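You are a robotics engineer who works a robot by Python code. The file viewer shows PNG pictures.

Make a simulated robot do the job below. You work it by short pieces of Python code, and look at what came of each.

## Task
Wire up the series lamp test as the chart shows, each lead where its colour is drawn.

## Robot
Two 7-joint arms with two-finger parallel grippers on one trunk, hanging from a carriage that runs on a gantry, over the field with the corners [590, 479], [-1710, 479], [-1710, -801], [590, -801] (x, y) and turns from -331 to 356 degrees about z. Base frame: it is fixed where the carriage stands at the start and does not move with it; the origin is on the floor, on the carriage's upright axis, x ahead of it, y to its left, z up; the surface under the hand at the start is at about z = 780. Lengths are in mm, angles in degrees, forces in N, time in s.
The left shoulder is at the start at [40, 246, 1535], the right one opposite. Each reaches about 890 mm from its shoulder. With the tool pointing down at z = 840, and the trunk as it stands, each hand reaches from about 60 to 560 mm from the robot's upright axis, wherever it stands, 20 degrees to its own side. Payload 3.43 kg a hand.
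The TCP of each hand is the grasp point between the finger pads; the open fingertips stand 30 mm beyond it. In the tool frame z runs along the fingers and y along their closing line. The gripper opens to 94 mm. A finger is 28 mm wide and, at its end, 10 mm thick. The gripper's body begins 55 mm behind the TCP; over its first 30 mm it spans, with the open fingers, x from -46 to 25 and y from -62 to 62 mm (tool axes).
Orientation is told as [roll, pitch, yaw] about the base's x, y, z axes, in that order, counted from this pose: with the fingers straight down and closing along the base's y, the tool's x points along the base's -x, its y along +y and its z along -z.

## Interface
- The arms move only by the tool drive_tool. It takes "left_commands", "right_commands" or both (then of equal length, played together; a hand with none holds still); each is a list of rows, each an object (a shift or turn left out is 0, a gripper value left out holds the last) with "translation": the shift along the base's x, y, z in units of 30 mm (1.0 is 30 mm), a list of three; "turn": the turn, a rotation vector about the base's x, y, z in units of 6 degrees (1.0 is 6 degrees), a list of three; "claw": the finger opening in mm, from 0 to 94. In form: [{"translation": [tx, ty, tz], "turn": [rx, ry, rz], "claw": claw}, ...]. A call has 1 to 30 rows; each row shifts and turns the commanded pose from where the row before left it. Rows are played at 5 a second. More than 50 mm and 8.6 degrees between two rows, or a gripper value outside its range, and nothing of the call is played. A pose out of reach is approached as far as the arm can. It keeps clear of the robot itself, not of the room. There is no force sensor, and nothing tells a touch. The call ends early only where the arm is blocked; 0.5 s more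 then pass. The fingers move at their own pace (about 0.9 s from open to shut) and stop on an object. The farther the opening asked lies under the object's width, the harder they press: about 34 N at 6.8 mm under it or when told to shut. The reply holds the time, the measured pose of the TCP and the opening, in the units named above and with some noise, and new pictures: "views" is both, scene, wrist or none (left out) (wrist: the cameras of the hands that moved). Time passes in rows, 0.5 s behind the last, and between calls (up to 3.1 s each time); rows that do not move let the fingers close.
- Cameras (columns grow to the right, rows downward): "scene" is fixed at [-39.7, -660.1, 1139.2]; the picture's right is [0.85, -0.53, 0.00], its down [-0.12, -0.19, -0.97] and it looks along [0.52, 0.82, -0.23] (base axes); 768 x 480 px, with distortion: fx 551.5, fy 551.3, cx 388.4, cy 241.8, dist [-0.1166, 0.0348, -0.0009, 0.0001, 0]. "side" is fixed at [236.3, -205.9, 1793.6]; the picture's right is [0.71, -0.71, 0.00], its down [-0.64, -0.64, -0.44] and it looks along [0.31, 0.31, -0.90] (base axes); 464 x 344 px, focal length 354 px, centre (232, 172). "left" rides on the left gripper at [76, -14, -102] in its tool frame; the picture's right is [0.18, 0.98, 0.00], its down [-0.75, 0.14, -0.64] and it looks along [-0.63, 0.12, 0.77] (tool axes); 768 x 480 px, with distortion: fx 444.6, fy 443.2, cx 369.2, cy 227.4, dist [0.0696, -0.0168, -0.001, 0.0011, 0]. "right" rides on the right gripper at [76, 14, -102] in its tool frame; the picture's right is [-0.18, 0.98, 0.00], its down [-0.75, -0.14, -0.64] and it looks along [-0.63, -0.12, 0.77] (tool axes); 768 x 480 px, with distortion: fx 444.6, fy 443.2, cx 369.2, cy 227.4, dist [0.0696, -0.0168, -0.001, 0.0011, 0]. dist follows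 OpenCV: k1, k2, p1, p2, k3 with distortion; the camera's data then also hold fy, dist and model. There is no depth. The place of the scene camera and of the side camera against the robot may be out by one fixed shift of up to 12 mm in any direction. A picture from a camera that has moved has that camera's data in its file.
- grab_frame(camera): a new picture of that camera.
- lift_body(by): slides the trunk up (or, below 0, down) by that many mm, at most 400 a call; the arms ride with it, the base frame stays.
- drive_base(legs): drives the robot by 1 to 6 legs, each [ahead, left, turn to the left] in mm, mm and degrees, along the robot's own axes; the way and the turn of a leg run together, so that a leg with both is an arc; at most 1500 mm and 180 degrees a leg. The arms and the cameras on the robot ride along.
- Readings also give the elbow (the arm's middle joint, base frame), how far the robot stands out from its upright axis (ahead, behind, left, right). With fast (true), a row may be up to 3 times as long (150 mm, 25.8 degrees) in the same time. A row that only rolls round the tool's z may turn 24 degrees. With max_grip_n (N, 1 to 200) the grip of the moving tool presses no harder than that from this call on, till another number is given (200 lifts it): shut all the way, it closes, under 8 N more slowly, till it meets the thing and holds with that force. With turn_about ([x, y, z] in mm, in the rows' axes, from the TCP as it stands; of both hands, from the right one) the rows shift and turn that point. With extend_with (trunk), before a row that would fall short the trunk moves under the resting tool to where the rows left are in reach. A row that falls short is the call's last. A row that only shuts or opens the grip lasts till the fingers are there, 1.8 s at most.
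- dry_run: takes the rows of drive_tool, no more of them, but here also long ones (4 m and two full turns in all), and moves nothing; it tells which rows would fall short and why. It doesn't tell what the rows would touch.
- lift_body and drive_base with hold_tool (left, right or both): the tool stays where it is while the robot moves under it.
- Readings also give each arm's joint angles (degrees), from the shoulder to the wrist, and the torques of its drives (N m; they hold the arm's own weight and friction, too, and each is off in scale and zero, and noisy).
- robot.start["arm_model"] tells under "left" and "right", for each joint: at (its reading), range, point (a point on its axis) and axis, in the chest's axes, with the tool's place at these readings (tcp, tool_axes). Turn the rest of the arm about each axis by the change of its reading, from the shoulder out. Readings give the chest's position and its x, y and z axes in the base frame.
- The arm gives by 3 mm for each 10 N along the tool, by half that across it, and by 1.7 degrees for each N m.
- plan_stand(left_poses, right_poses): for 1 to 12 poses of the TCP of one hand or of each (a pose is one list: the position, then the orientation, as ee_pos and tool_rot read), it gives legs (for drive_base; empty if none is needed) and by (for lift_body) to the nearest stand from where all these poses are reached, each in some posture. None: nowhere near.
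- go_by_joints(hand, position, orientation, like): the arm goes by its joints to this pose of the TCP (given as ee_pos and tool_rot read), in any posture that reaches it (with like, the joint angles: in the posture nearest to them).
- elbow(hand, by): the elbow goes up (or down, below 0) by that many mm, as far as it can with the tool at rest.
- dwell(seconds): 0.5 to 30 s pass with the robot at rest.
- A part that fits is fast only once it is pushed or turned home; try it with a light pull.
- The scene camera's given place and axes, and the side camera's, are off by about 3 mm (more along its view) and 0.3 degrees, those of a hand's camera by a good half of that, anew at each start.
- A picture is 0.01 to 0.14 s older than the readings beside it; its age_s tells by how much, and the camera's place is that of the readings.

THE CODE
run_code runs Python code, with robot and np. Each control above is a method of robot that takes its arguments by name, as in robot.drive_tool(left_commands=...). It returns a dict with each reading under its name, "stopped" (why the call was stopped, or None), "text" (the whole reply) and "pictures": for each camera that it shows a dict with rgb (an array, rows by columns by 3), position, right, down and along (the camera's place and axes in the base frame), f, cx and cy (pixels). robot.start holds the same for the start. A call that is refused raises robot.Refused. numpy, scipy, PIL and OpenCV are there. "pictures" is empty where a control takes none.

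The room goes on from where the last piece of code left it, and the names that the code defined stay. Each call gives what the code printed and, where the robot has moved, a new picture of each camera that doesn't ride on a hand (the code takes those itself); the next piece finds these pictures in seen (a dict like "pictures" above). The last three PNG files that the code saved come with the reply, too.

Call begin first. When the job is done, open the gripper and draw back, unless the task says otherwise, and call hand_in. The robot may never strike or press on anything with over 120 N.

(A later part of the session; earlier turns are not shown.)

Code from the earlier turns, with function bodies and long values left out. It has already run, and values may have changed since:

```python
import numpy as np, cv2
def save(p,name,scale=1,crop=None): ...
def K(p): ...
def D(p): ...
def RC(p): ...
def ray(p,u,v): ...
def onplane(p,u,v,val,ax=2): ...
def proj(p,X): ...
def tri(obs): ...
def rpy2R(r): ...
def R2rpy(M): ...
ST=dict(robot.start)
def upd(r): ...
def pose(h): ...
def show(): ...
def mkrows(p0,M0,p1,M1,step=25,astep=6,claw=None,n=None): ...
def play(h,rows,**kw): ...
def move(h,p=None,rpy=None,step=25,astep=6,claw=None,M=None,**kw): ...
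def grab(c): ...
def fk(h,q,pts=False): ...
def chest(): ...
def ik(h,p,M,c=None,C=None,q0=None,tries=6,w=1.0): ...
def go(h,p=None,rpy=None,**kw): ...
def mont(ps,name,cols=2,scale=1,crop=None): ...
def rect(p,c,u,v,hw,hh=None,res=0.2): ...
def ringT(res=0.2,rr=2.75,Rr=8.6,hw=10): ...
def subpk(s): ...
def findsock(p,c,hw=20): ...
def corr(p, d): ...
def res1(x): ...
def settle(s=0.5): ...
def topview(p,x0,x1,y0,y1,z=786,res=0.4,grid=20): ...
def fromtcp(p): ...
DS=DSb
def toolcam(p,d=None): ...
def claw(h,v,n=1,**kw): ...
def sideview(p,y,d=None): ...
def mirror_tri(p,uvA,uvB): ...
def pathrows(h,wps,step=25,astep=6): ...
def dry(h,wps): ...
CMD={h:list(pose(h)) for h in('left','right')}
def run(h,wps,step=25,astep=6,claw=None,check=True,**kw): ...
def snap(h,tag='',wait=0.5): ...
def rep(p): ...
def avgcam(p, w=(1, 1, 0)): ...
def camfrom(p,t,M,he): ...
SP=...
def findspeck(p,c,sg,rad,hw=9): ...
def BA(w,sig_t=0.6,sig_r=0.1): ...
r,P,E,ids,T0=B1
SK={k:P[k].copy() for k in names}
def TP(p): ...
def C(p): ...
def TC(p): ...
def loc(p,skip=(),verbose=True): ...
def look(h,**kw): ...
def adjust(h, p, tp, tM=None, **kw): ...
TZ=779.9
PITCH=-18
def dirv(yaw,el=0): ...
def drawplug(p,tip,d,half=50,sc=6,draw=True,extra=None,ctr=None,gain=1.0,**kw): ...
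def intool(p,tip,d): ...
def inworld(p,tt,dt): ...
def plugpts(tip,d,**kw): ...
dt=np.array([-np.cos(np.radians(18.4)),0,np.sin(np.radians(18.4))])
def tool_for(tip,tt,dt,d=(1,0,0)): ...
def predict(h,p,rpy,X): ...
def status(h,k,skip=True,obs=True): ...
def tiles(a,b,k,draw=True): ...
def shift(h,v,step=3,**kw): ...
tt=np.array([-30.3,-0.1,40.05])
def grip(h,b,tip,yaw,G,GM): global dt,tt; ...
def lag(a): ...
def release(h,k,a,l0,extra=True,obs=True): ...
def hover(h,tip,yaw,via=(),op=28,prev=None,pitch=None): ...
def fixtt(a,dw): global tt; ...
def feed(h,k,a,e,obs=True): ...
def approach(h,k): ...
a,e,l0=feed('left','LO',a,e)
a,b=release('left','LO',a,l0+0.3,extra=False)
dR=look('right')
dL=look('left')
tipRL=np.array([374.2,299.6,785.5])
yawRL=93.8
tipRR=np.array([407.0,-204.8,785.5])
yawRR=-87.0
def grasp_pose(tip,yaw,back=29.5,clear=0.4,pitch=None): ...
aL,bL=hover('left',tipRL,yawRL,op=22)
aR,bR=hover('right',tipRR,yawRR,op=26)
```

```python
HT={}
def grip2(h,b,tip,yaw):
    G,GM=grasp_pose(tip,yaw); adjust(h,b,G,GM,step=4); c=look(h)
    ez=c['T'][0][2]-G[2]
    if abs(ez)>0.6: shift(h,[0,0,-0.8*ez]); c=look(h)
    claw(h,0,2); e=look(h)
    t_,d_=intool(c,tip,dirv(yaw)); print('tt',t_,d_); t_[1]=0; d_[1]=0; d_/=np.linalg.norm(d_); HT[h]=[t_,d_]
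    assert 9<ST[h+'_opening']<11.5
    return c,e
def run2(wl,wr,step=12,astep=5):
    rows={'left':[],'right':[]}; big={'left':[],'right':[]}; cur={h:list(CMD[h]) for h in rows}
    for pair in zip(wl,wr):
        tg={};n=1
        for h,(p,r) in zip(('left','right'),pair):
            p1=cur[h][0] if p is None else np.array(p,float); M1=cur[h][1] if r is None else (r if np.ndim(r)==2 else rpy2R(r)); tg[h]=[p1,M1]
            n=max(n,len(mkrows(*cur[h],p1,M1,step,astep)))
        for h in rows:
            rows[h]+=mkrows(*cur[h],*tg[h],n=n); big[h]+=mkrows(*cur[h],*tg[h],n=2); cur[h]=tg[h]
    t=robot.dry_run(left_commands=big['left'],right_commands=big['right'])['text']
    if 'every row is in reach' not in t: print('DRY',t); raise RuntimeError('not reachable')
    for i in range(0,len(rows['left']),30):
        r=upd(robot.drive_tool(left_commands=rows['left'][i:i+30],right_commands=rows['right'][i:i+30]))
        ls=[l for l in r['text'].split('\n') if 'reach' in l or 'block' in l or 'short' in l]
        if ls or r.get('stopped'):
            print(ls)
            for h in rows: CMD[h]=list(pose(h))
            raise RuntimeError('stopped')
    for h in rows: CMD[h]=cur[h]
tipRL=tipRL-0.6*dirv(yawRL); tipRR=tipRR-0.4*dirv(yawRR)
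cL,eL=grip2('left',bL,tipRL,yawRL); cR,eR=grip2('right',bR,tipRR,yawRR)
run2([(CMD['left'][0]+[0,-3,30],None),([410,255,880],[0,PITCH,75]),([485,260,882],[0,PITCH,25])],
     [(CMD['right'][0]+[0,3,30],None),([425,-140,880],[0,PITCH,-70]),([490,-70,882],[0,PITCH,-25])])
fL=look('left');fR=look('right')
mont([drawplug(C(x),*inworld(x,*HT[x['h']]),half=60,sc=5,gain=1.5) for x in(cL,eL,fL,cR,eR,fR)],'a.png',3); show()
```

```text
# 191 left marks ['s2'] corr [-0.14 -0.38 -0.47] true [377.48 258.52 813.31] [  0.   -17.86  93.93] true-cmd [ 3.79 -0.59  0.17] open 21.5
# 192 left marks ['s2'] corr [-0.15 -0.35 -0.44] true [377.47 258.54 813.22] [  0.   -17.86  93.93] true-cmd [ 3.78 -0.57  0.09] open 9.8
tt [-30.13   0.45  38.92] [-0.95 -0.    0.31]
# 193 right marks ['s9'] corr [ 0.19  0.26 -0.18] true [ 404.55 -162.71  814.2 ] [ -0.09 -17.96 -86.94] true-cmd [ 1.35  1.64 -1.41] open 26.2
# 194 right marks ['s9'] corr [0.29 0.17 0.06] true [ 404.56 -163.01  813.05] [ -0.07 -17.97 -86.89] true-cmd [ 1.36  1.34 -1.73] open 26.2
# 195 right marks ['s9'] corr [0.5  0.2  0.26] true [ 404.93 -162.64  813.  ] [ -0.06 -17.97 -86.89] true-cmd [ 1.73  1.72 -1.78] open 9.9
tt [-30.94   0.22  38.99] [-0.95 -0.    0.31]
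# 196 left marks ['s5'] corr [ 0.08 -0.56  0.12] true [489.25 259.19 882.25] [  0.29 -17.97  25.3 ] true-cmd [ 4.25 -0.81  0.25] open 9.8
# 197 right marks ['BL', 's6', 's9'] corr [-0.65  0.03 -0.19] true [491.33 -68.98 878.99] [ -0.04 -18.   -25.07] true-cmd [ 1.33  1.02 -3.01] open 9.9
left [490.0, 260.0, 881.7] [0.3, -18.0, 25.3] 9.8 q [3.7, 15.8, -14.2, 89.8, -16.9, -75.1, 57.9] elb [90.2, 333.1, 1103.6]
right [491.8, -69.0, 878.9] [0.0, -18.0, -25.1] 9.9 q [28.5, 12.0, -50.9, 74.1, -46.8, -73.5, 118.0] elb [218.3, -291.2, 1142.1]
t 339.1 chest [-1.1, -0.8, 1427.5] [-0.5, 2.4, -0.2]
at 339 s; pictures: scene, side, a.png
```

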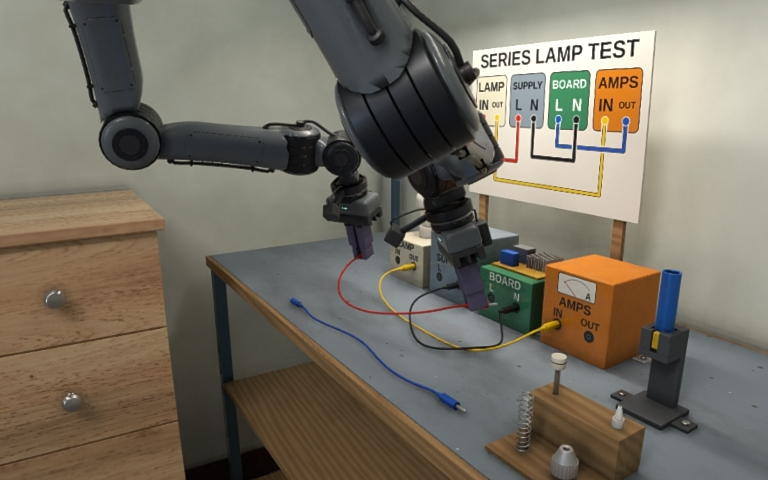

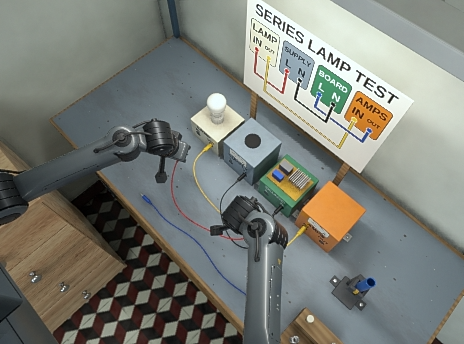

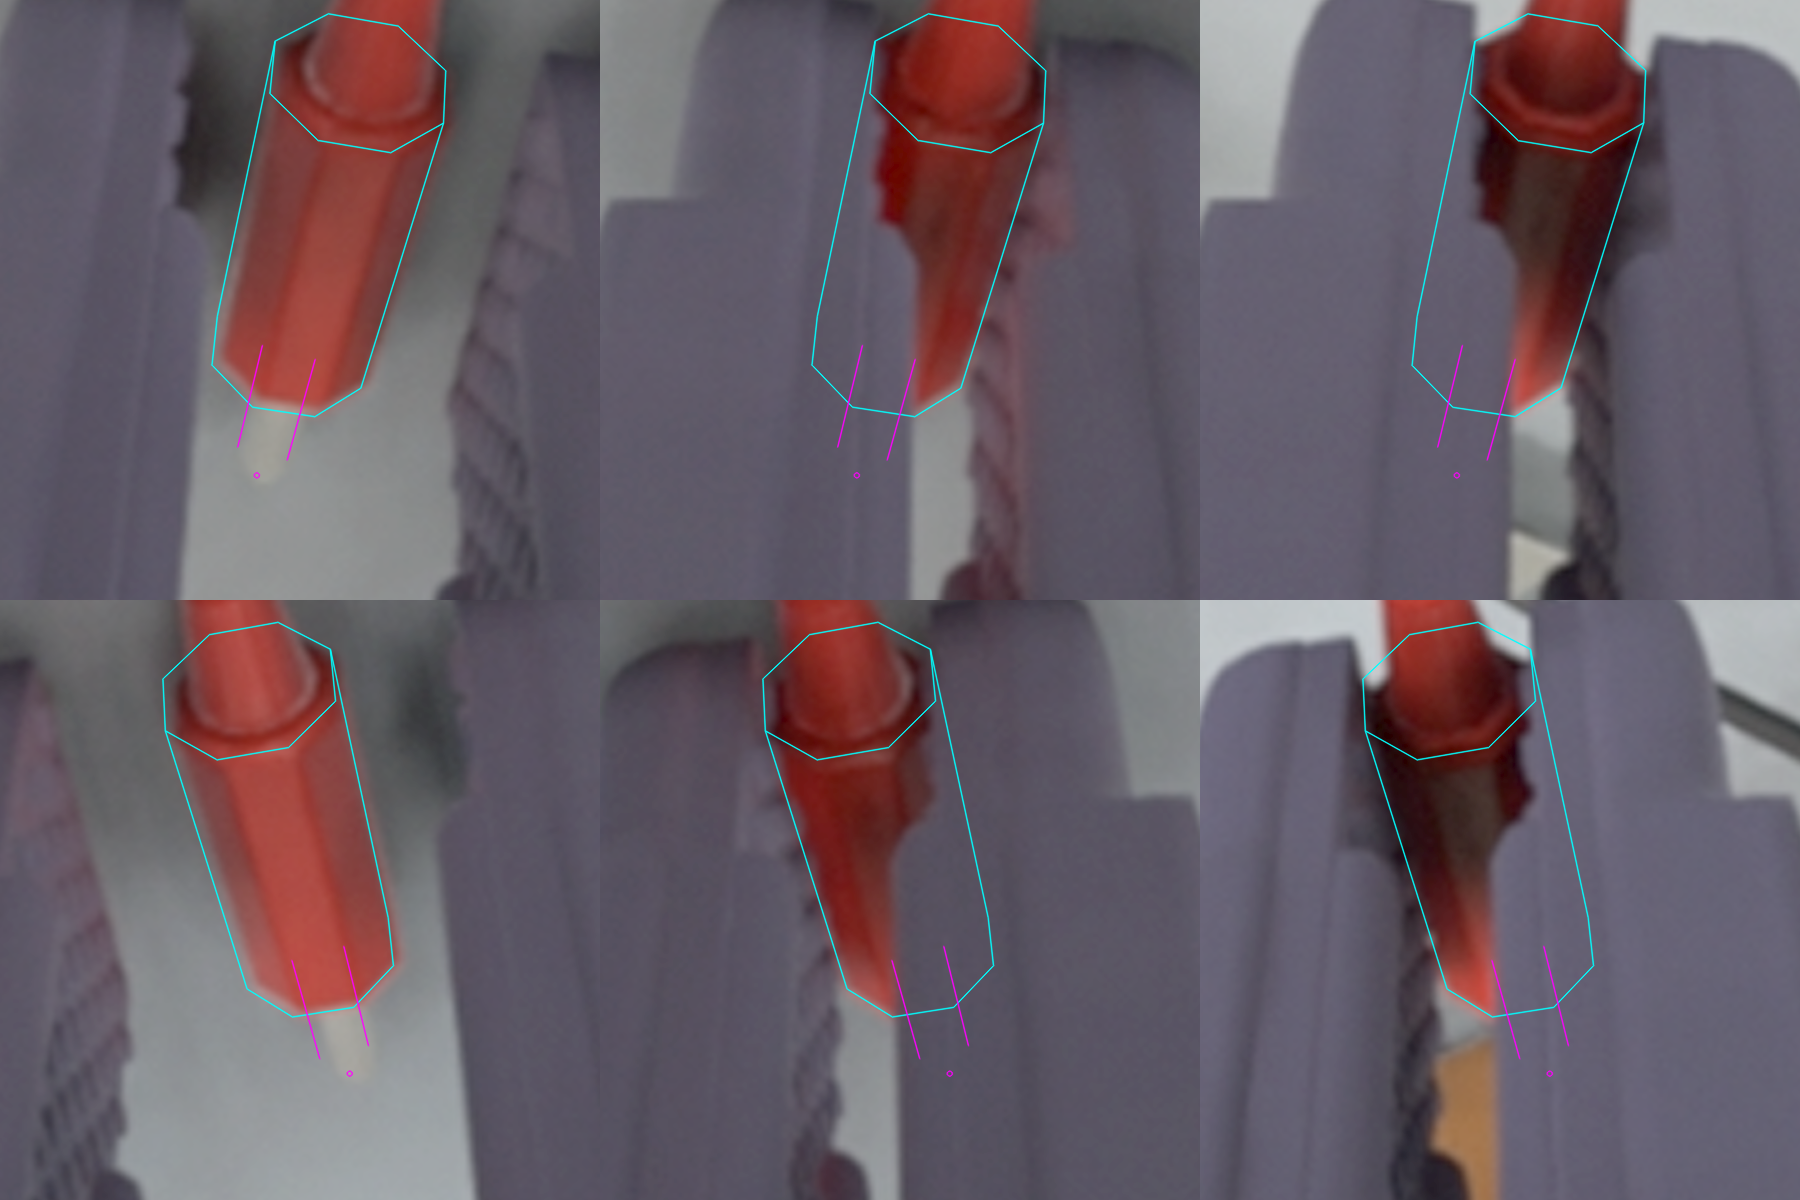

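```python
def base(leg):
    r=upd(robot.drive_base(legs=[leg])); settle(0.7)
    print([l for l in r['text'].split('\n') if not l.startswith(('left_','right_'))])
    for h in('left','right'):
        CMD[h]=list(pose(h)); p=snap(h,wait=0); CMD[h]=list(avgcam(p)); p['cmd']=list(CMD[h]); loc(p)
    show()
base([15,120,0])
mont(DS[-2:],'a.png',1,1,(0,0,768,300))
```

```text
['t: 340.7', 'trunk travel left (down, up): [-581.0, 200.0]', 'robot x, y, heading: [12.1, 122.3, 0.1]', 'stands out: [521.0, 94.0, 401.0, 376.0]', 'chest position: [15.8, 120.7, 1428.3]', 'chest axes: [[1.0, 0.0043, 0.0001], [-0.0043, 1.0, 0.0004], [-0.0001, -0.0004, 1.0]]']
# 198 left marks ['LI'] corr [ 0.    0.04 -0.01] true [502.45 381.92 882.89] [  0.21 -18.05  25.45] true-cmd [ 0.    0.04 -0.01] open 9.8
# 199 right marks ['SL', 's9', 's10'] corr [-0.45 -0.22 -0.53] true [506.63  53.38 879.19] [ -0.02 -17.99 -24.79] true-cmd [-0.45 -0.22 -0.53] open 9.9
left [501.7, 382.2, 882.5] [0.2, -18.0, 25.5] 9.8 q [3.7, 15.8, -14.2, 89.8, -16.9, -75.1, 57.9] elb [104.3, 452.2, 1102.3]
right [507.7, 53.5, 879.7] [0.1, -18.0, -24.7] 9.9 q [28.5, 12.0, -50.9, 74.1, -46.8, -73.5, 118.0] elb [234.4, -174.4, 1139.0]
t 341.4 chest [15.8, 120.8, 1428.3] [12.2, 122.7, 0.1]
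at 341 s; pictures: scene, side, a.png
```

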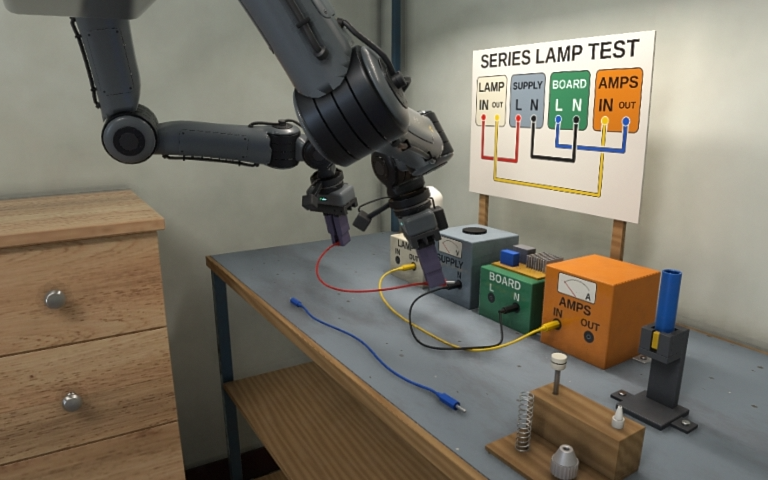

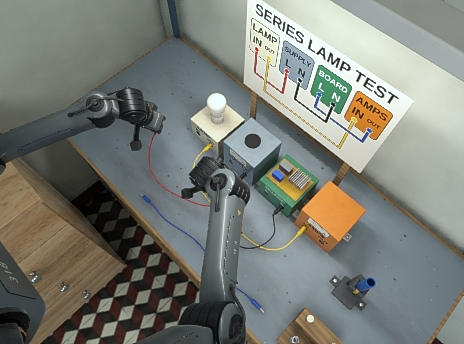

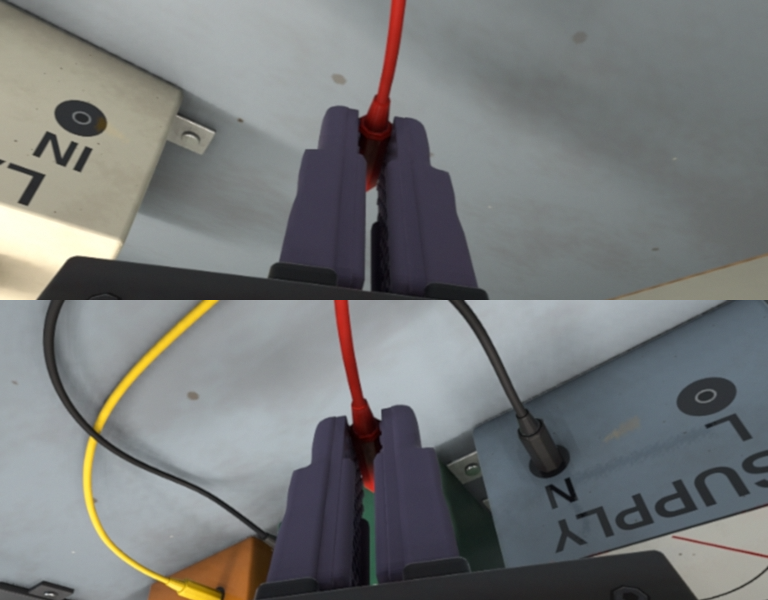

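```python
cand=[]
good=[i for i in ids]+[48,110,111,152,185,186]
for i in good:
    p=C(DS[i]); g=p['rgb'][:300].astype(np.float32); gb=g[...,2]
    dog=cv2.GaussianBlur(gb,(0,0),1.5)-cv2.GaussianBlur(gb,(0,0),6)
    A=np.abs(dog); mx=cv2.dilate(A,np.ones((15,15))); js,is_=np.where((A==mx)&(A>7))
    for v,u in zip(js,is_):
        if not(15<u<753 and 14<v<285): continue
        pt=g[v-14:v+15,u-14:u+15]; bd=np.r_[pt[0],pt[-1],pt[:,0],pt[:,-1]]
        if bd.std(0).max()>7 or bd.mean()<95 or np.ptp(bd.mean(0))>25: continue
        X=onplane(p,u,v,TZ); dist=np.linalg.norm(X-p['position'])
        if not(305<X[0]<760) or dist>330 or (X[0]>598 and -240<X[1]<335): continue
        sg=1 if dog[v,u]>0 else -1; best=None
        for rad in(0.9,1.3,1.9,2.7):
            f=findspeck(p,X,sg,rad,hw=2)
            if f and (best is None or f[1]>best[1]): best=(f[0],f[1],rad)
        if best and best[1]>0.88: cand.append((best[0],sg,best[2],i))
cl=[]
for c in cand:
    for k in cl:
        if np.linalg.norm(k[0][0]-c[0])<2: k.append(c);break
    else: cl.append([c])
n=0
for k in cl:
    X=np.array([c[0] for c in k]); m=X.mean(0)
    if len(k)>=2 and X.std(0).max()<0.35 and min(np.linalg.norm(m-v[0]) for v in SP.values())>3:
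        n+=1; SP['n%d'%n]=(m,k[0][1],float(np.median([c[2] for c in k]))); print('n%d'%n,m,k[0][1],SP['n%d'%n][2],len(k),X.std(0)[:2])
for p in DS[-2:]: loc(p)
```

```text
n1 [548.22 390.01 779.9 ] -1 2.7 3 [0.06 0.13]
n2 [613.37 421.94 779.9 ] -1 1.3 2 [0.02 0.04]
n3 [493.97 221.36 779.9 ] -1 1.9 13 [0.07 0.04]
n4 [498.73 335.24 779.9 ] 1 0.9 3 [0.   0.02]
n5 [452.7  286.49 779.9 ] -1 1.3 7 [0.03 0.03]
n6 [411.36 198.11 779.9 ] -1 1.9 4 [0.06 0.06]
# 198 left marks ['LI', 'n1'] corr [-0.12  0.1   0.2 ] true [502.33 381.98 883.1 ] [  0.25 -18.06  25.4 ] true-cmd [-0.12  0.1   0.2 ] open 9.8
# 199 right marks ['SL', 's9', 's10'] corr [-0.45 -0.22 -0.53] true [506.63  53.38 879.19] [ -0.02 -17.99 -24.79] true-cmd [-0.45 -0.22 -0.53] open 9.9
at 341 s; pictures: none, as the robot has not moved
```

```python
tt,dt=HT['left']
Gp,Mp=tool_for(SK['LI']+[-27,0,0],tt,dt)
print(predict('right',[505,160,878],[0,-28,20],[SK['LI'],SK['LI']+[-30,0,0]]).ravel())
run2([([515,335,878],[0,PITCH,10]),([520,301,862],[0,PITCH,0]),(Gp,Mp)],[([505,100,882],[0,-20,-5]),([505,150,880],[0,-26,15]),([505,160,878],[0,-28,20])],step=10,astep=4)
a,b,e=approach('left','LI'); mont([a,b],'b.png',1,1,(0,0,768,300)); show()
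```

```text
[564.53 186.9  598.01 160.13]
# 200 ['s5', 'n1', 'n2'] tip-sock [-26.73   0.2    1.09] dir(deg) [0.18 0.09] true-cmd [ 0.22 -0.05  1.02] open 9.8
# 201 ['s5', 'n1', 'n2'] tip-sock [-8.18 -0.79  0.28] dir(deg) [-0.36 -0.15] true-cmd [-0.89 -0.45  1.41] open 9.8
# 203 ['s5', 'n1', 'n2'] tip-sock [-2.3   0.08 -0.69] dir(deg) [-0.34 -0.14] true-cmd [-0.19 -0.15  0.63] open 9.8
['s5', 'n2']
left [558.9, 300.5, 848.9] [-0.3, -17.7, -0.1] 9.8 q [16.4, 11.5, -22.7, 70.8, -23.5, -62.9, 44.2] elb [175.9, 420.6, 1116.3]
right [503.6, 159.3, 877.3] [0.0, -28.1, 19.8] 9.9 q [42.0, 12.7, -81.5, 74.9, -29.9, -51.3, 91.0] elb [284.7, -169.8, 1180.9]
t 347.6 chest [15.8, 120.8, 1428.2] [12.2, 122.7, 0.1]
at 348 s; pictures: scene, side, a.png, b.png
```

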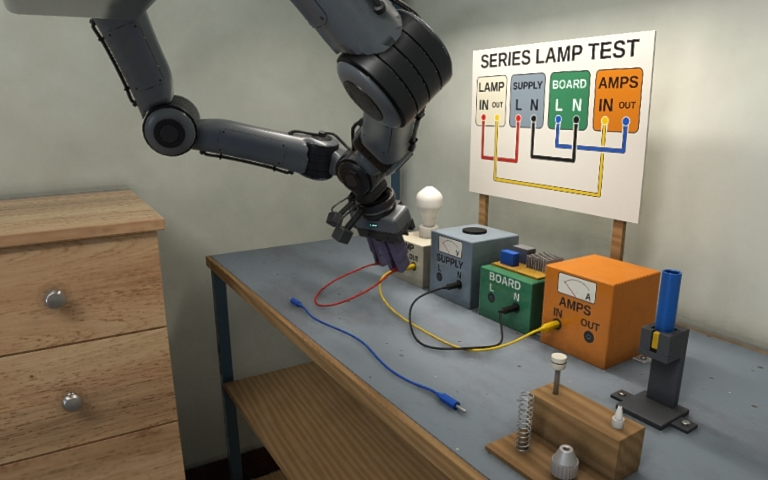

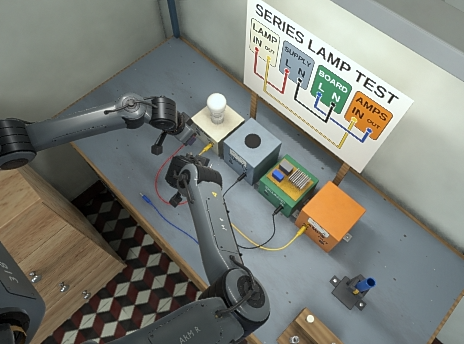

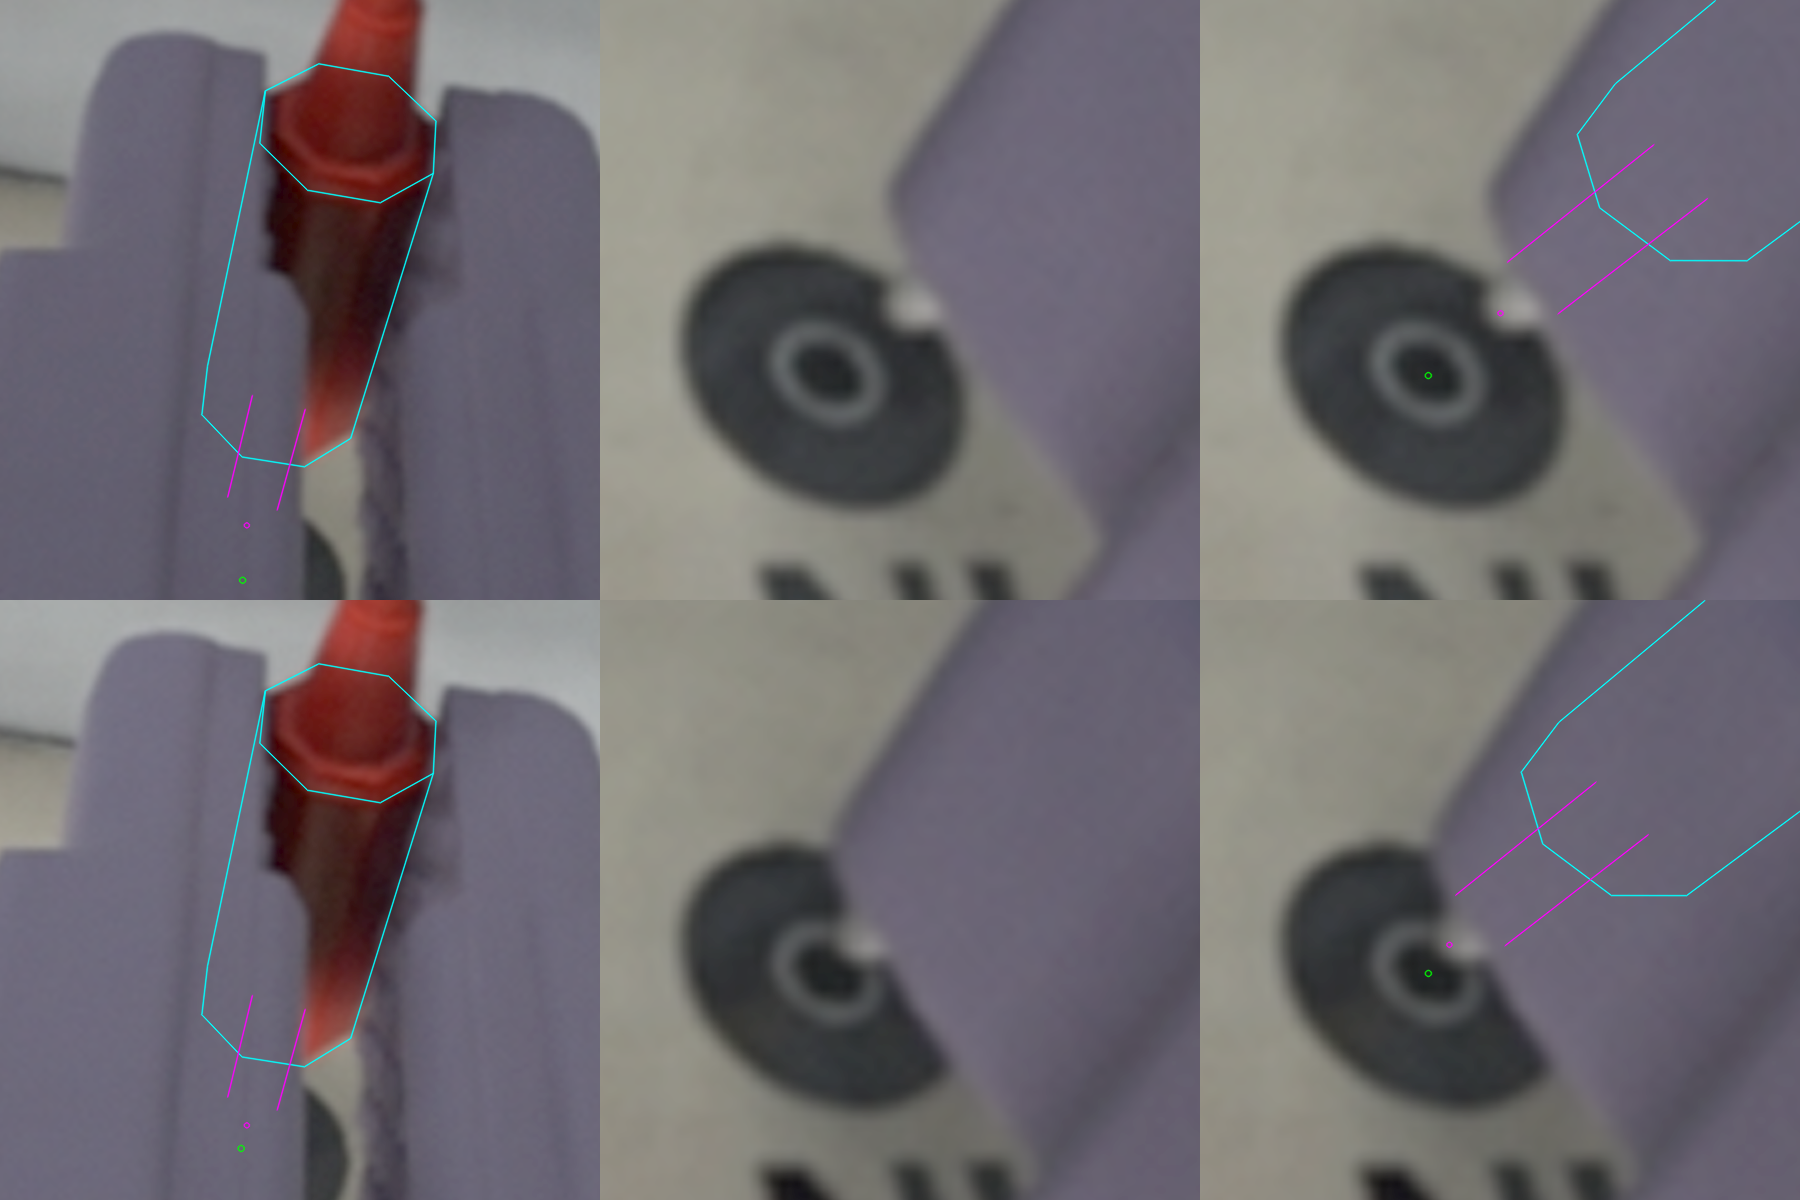

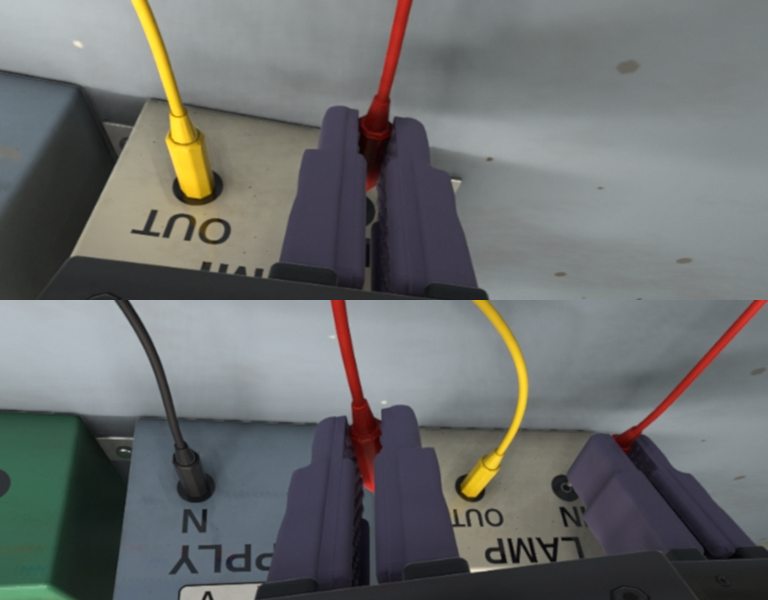

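```python
def feed(h,k,a,e,obs=True):
    T=[]
    for i in range(4):
        if np.abs(e[1:]).max()<0.5 and e[0]>-2.6: break
        shift(h,np.r_[max(-1.7-e[0],0),-0.5*e[1:]]); a,b,e=status(h,k,obs=False)
    l0=lag(a)
    shift(h,[5.5,-e[1]*.4,-e[2]*.4],step=2); a,b,e=status(h,k,obs=obs); T+=tiles(a,b,k)
    if e[0]<1.5: print('did not enter'); mont(T,'a.png',3); return a,e,l0
    shift(h,[10-e[0],-e[1]*.5,-e[2]*.5],step=2); a,b,e=status(h,k,obs=False)
    prev=e[0]
    for i in range(12):
        shift(h,[2 if e[0]<11.5 else 1.5,0,0],step=1); a,b,e=status(h,k,obs=False); print('   lag',round(l0-lag(a),1))
        if e[0]>15.3 and e[0]-prev<0.35: break
        if l0-lag(a)>8: print('lag limit'); break
        prev=e[0]
    a,b,e=status(h,k,obs=obs); T+=tiles(a,b,k); mont(T,'a.png',3); return a,e,l0
a,e,l0=feed('left','LI',a,e)
```

```text
# 205 ['s5', 'n1', 'n2'] tip-sock [-2.35  0.17 -0.76] dir(deg) [-0.35 -0.14] true-cmd [-0.83 -0.01  0.22] open 9.8
# 206 ['s5', 'n1', 'n2'] tip-sock [-1.53 -0.45  0.23] dir(deg) [-0.34 -0.13] true-cmd [-0.67 -0.56  0.82] open 9.8
# 207 ['s5', 'n1', 'n2'] tip-sock [ 3.62 -0.07  0.19] dir(deg) [-0.45 -0.04] true-cmd [-1.07 -0.22  0.8 ] open 9.8
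# 209 ['n1', 'n2'] tip-sock [10.13  0.02 -0.15] dir(deg) [-0.47 -0.04] true-cmd [-0.93 -0.2   0.56] open 9.8
# 210 ['n1', 'n2'] tip-sock [10.38 -0.14  0.08] dir(deg) [-0.39 -0.28] true-cmd [-2.57 -0.43  0.97] open 9.8
   lag 1.9
# 211 ['n1', 'n2'] tip-sock [11.44 -0.13  0.01] dir(deg) [-0.43 -0.22] true-cmd [-3.54 -0.39  0.84] open 9.8
   lag 2.9
# 212 ['n1', 'n2'] tip-sock [11.94 -0.3   0.23] dir(deg) [-0.58 -0.3 ] true-cmd [-4.99 -0.41  1.12] open 9.8
   lag 4.3
# 213 ['n2'] tip-sock [14.98 -0.23 -0.06] dir(deg) [-0.59 -0.22] true-cmd [-3.49 -0.35  0.78] open 9.8
   lag 2.8
# 214 ['n2'] tip-sock [16.56 -0.31  0.09] dir(deg) [-0.48 -0.24] true-cmd [-3.41 -0.52  0.95] open 9.8
   lag 2.7
# 215 ['n2'] tip-sock [16.71 -0.05 -0.14] dir(deg) [-0.52 -0.47] true-cmd [-4.64 -0.24  0.87] open 9.8
   lag 4.0
# 216 ['n2'] tip-sock [16.86 -0.08 -0.1 ] dir(deg) [-0.42 -0.48] true-cmd [-4.49 -0.34  0.92] open 9.8
at 359 s; pictures: scene, side, a.png
```

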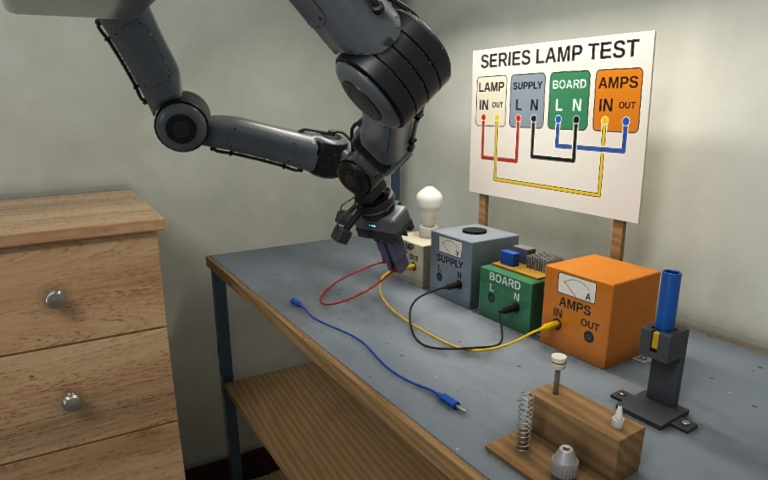

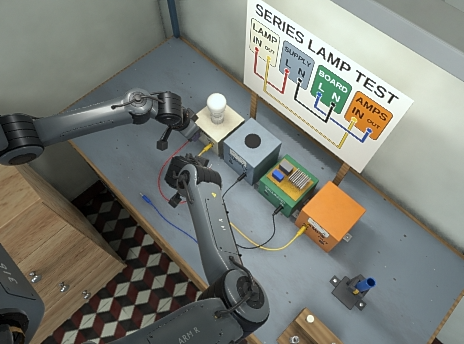

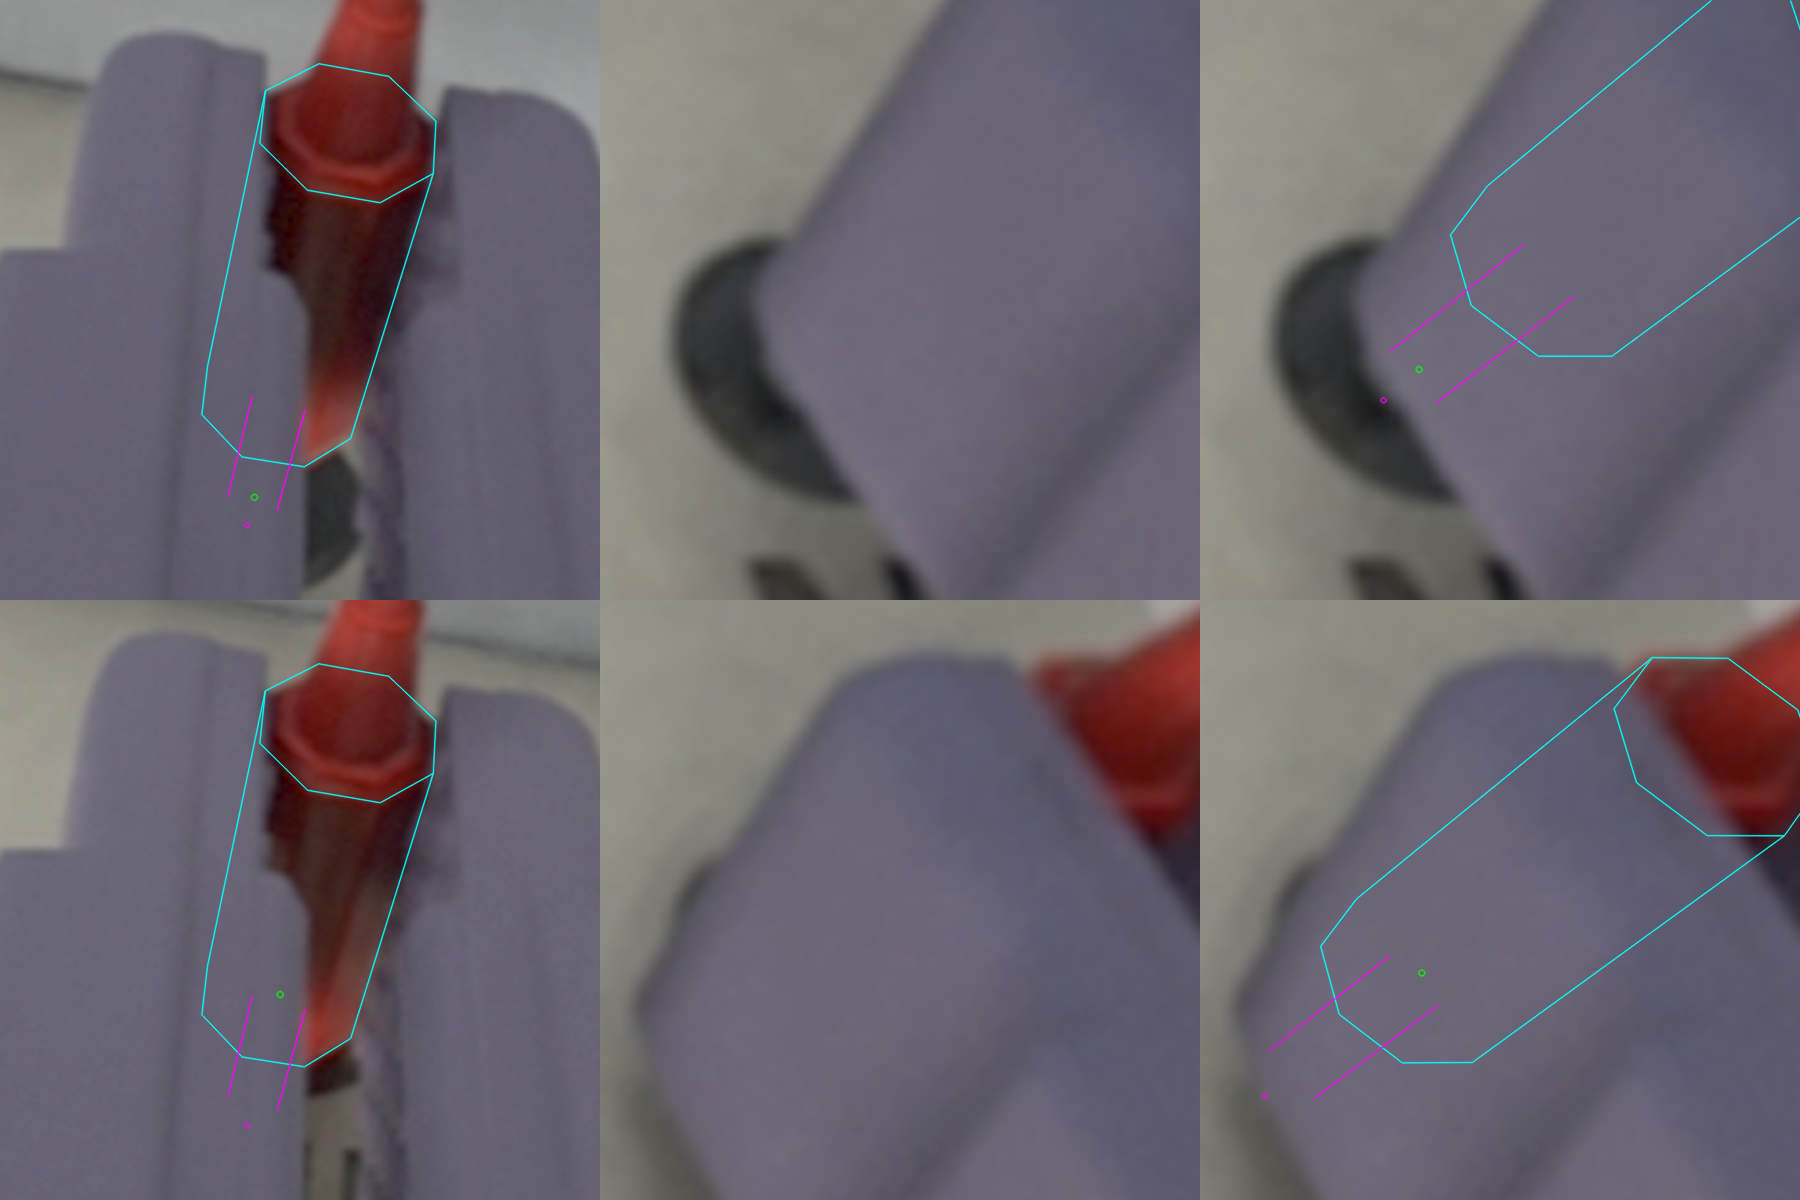

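```python
a,b=release('left','LI',a,l0,extra=True); li=a
import shutil; shutil.copy('a.png','r.png')
tt,dt=HT['right']
Gp,Mp=tool_for(SK['SL']+[-27,0,0],tt,dt)
run('right',[([515,153,865],[0,PITCH,0]),(Gp,Mp)],step=10,astep=4)
run('left',[([520,310,910],[0,-25,-10]),([505,300,900],[0,-35,-50]),([513,268,880],[0,-35,-60])],claw=80)
a,b,e=approach('right','SL'); mont([a,b],'b.png',1,1,(0,0,768,300)); show()
```

```text
# 218 ['n2'] tip-sock [16.79 -0.04 -0.2 ] dir(deg) [-0.49 -0.63] true-cmd [-5.99 -0.25  0.93] open 9.8
# 219 ['n2'] tip-sock [17.08  0.13 -0.23] dir(deg) [-0.36 -0.06] true-cmd [ 2.04 -0.11  0.49] open 9.8
moved under pull 0.29018868636967454 pull lag 2.708018533936297
# 220 ['n2'] tip-sock [16.53 -0.13  0.06] dir(deg) [-0.44  0.03] true-cmd [-1.77 -0.34  0.72] open 9.8
# 221 left marks ['n2'] corr [ 0.19 -0.43 -0.16] true [567.53 300.15 885.55] [ -0.33 -17.77  -0.34] true-cmd [-0.09 -0.94  0.47] open 25.8
# 222 right marks ['s5', 'n2'] corr [ 0.48 -0.64  0.52] true [504.04 159.89 877.93] [ -0.05 -28.13  19.74] true-cmd [-0.96 -0.11 -0.07] open 9.9
# 223 ['BL', 's5'] tip-sock [-27.68  -0.47  -0.15] dir(deg) [0.05 0.07] true-cmd [-0.71 -0.55 -0.21] open 9.9
# 224 ['BL', 's5'] tip-sock [-6.94 -0.92 -0.93] dir(deg) [0.08 0.12] true-cmd [-0.71 -1.57 -1.22] open 9.9
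# 226 ['BL'] tip-sock [-2.94  0.78  0.  ] dir(deg) [0.12 0.07] true-cmd [-0.63 -0.55 -0.91] open 9.9
[]
left [514.2, 268.4, 883.7] [0.0, -35.0, -60.1] 80.0 q [14.5, 22.2, -21.6, 77.2, -55.7, -31.2, 16.0] elb [160.9, 487.8, 1126.8]
right [557.0, 152.5, 849.8] [0.1, -18.0, 0.0] 9.9 q [42.5, -2.2, -66.8, 45.4, -36.2, -51.6, 95.1] elb [288.0, -82.4, 1190.1]
t 376.3 chest [14.5, 120.6, 1427.2] [12.2, 122.7, 0.1]
at 376 s; pictures: scene, side, r.png, a.png, b.png
```

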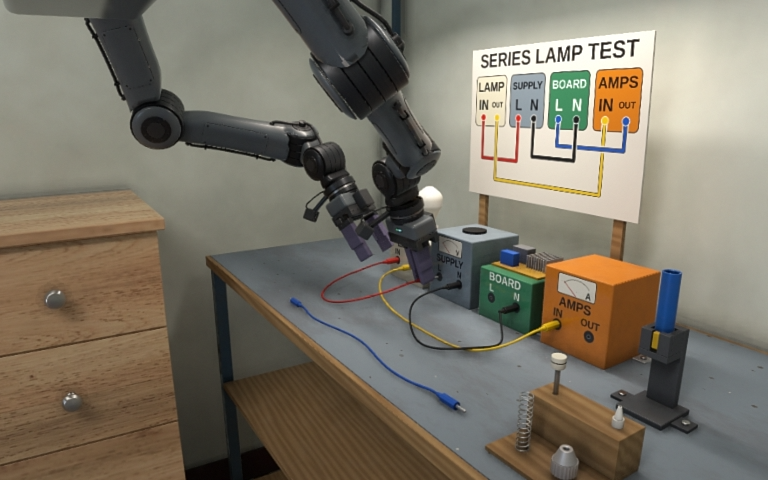

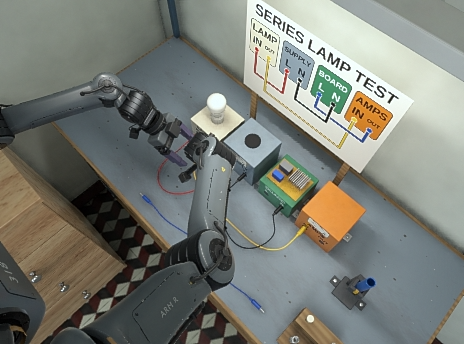

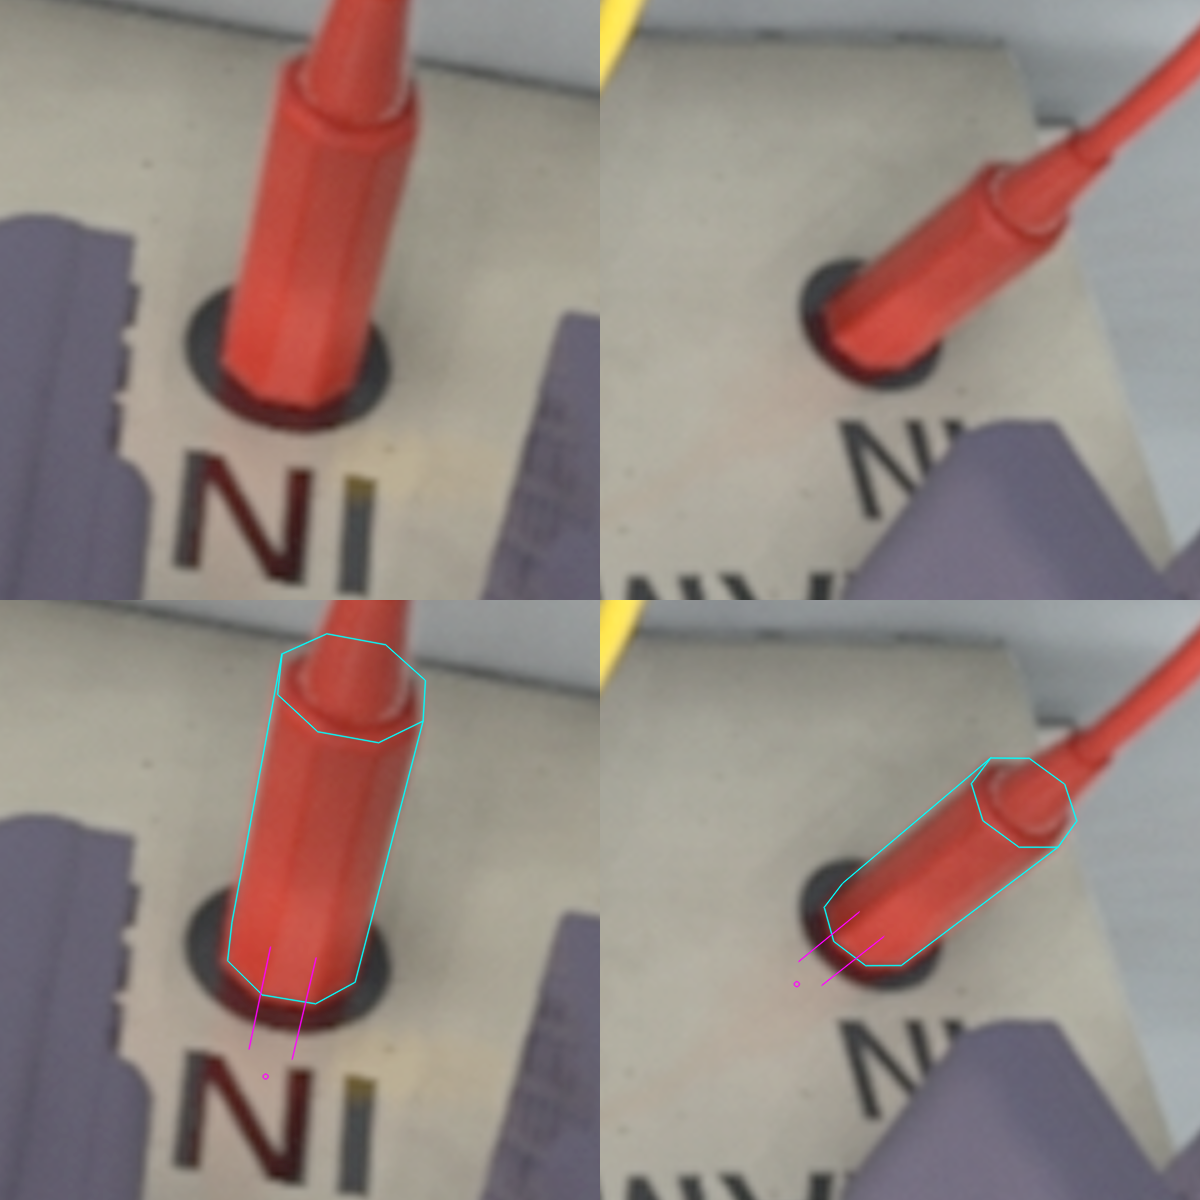

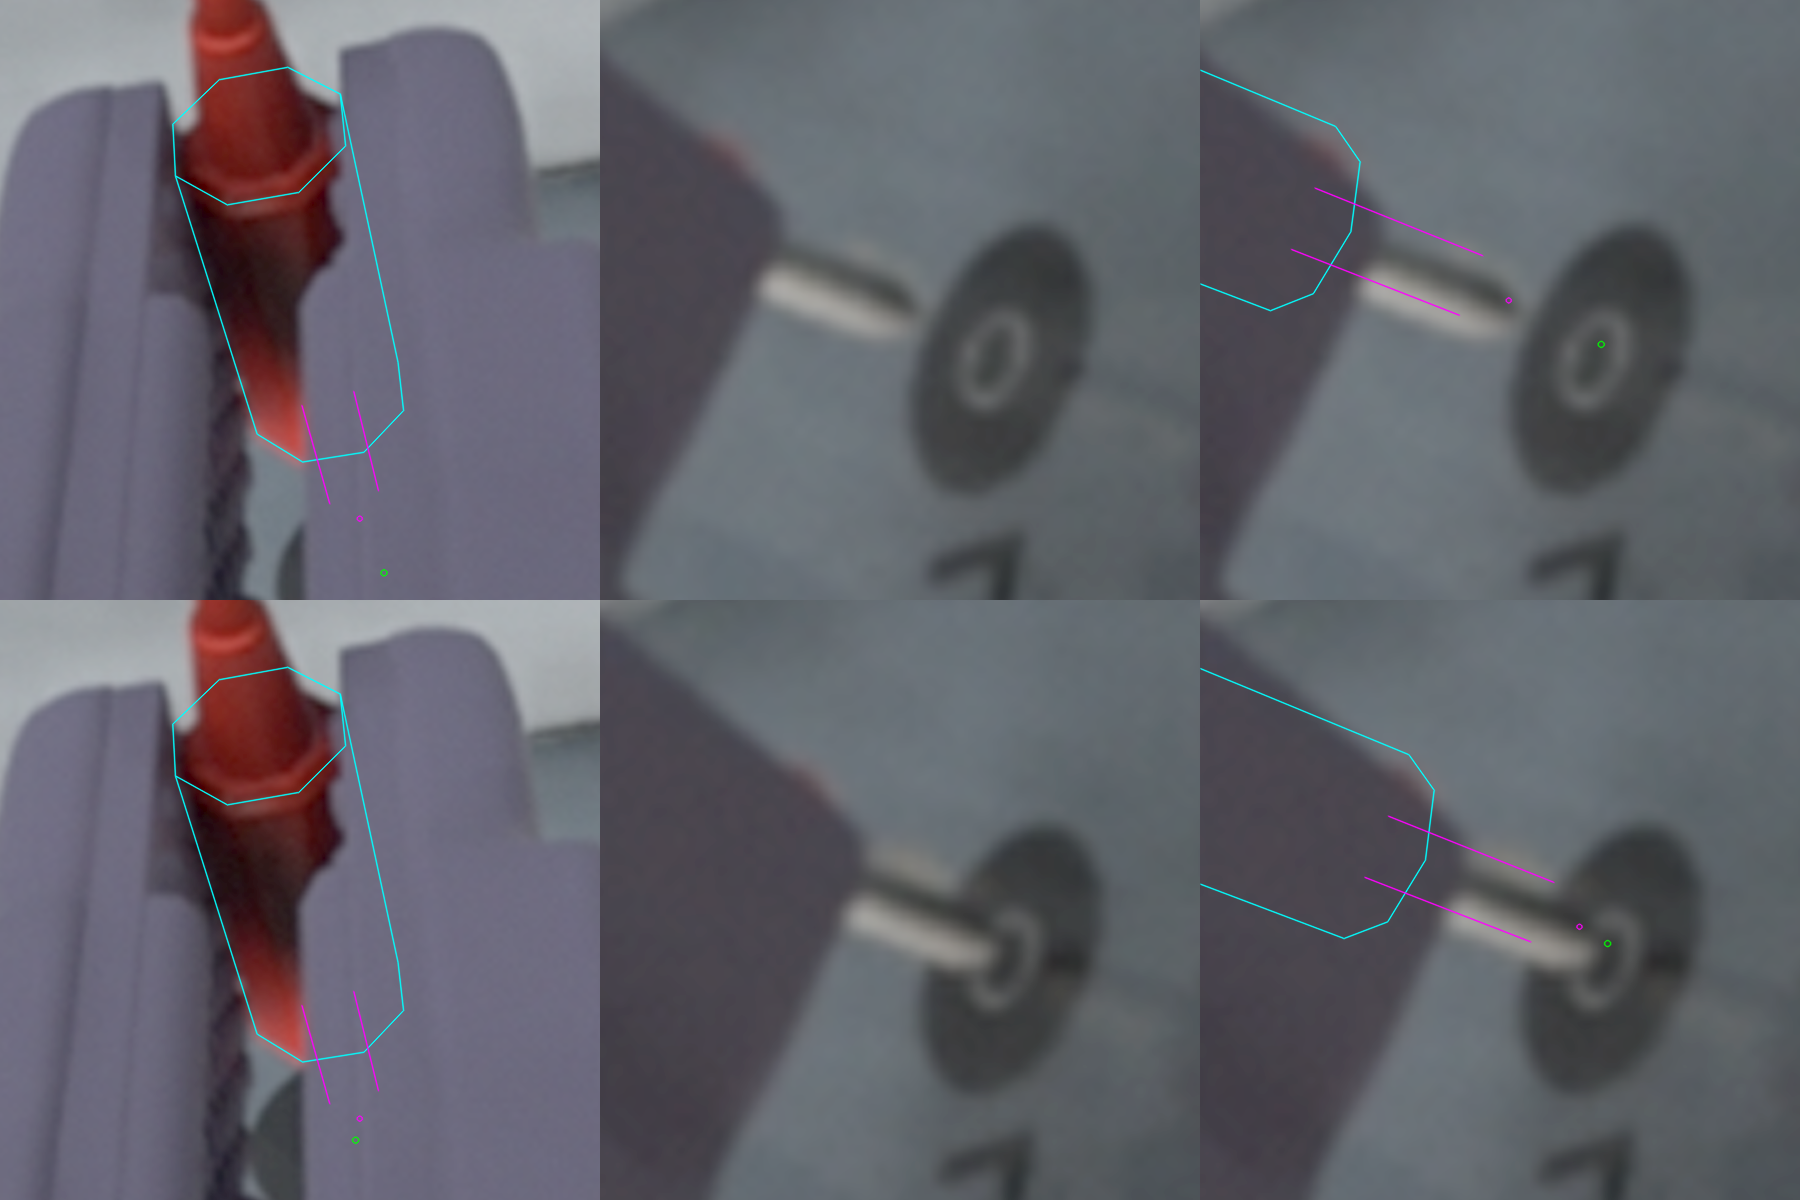

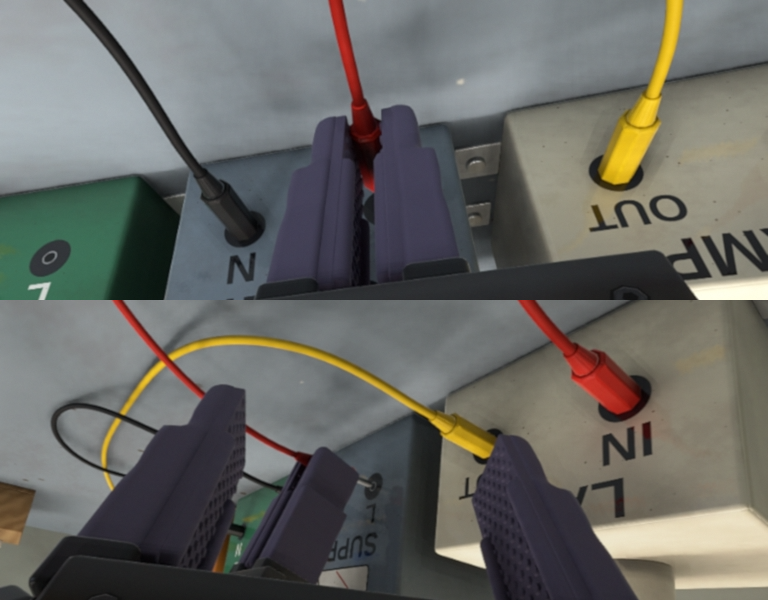

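```python
fixtt(a,[1.2,0,0.1]); e=inworld(a,tt,dt)[0]-SK['SL']
a,e,l0=feed('right','SL',a,e)
```

```text
# 228 ['BL'] tip-sock [-1.78  0.72  0.09] dir(deg) [0.11 0.07] true-cmd [-0.71 -0.22 -0.87] open 9.9
# 229 ['BL'] tip-sock [-1.89 -0.55 -0.22] dir(deg) [0.05 0.09] true-cmd [-0.91 -1.09 -1.14] open 9.9
# 230 ['BL'] tip-sock [-0.65 -0.11  0.01] dir(deg) [0.09 0.05] true-cmd [ 0.15 -0.99 -1.  ] open 9.9
# 231 ['BL', 's5'] tip-sock [4.65 0.03 0.2 ] dir(deg) [ 0.03 -0.02] true-cmd [-0.01 -0.79 -0.75] open 9.9
# 233 ['BL', 's5'] tip-sock [8.52 0.01 0.24] dir(deg) [ 0.11 -0.05] true-cmd [-1.48 -0.88 -0.59] open 9.9
# 234 ['BL', 's5'] tip-sock [10.13  0.14  0.09] dir(deg) [0.05 0.05] true-cmd [-1.91 -0.66 -0.82] open 9.9
   lag 2.1
# 235 ['s5'] tip-sock [11.23  0.15 -0.01] dir(deg) [ 0.14 -0.05] true-cmd [-2.76 -0.73 -0.85] open 9.9
   lag 2.9
# 236 ['s5'] tip-sock [12.17  0.19 -0.07] dir(deg) [ 0.07 -0.1 ] true-cmd [-3.8  -0.6  -0.86] open 9.9
   lag 4.0
# 237 ['s5'] tip-sock [13.07  0.14 -0.3 ] dir(deg) [-0.06 -0.28] true-cmd [-4.31 -0.54 -0.96] open 9.9
   lag 4.5
# 238 ['s5'] tip-sock [14.78  0.06  0.31] dir(deg) [ 0.08 -0.3 ] true-cmd [-4.1  -0.79 -0.34] open 9.9
   lag 4.3
# 239 ['s5'] tip-sock [16.89  0.13 -0.13] dir(deg) [ 0.15 -0.29] true-cmd [-3.49 -0.79 -0.79] open 9.9
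   lag 3.6
# 240 ['s5'] tip-sock [17.08  0.11 -0.19] dir(deg) [ 0.13 -0.4 ] true-cmd [-4.75 -0.74 -0.77] open 9.9
   lag 4.9
# 241 ['s5'] tip-sock [17.05  0.06 -0.25] dir(deg) [ 0.05 -0.42] true-cmd [-4.76 -0.74 -0.8 ] open 9.9
at 390 s; pictures: scene, side, a.png
```

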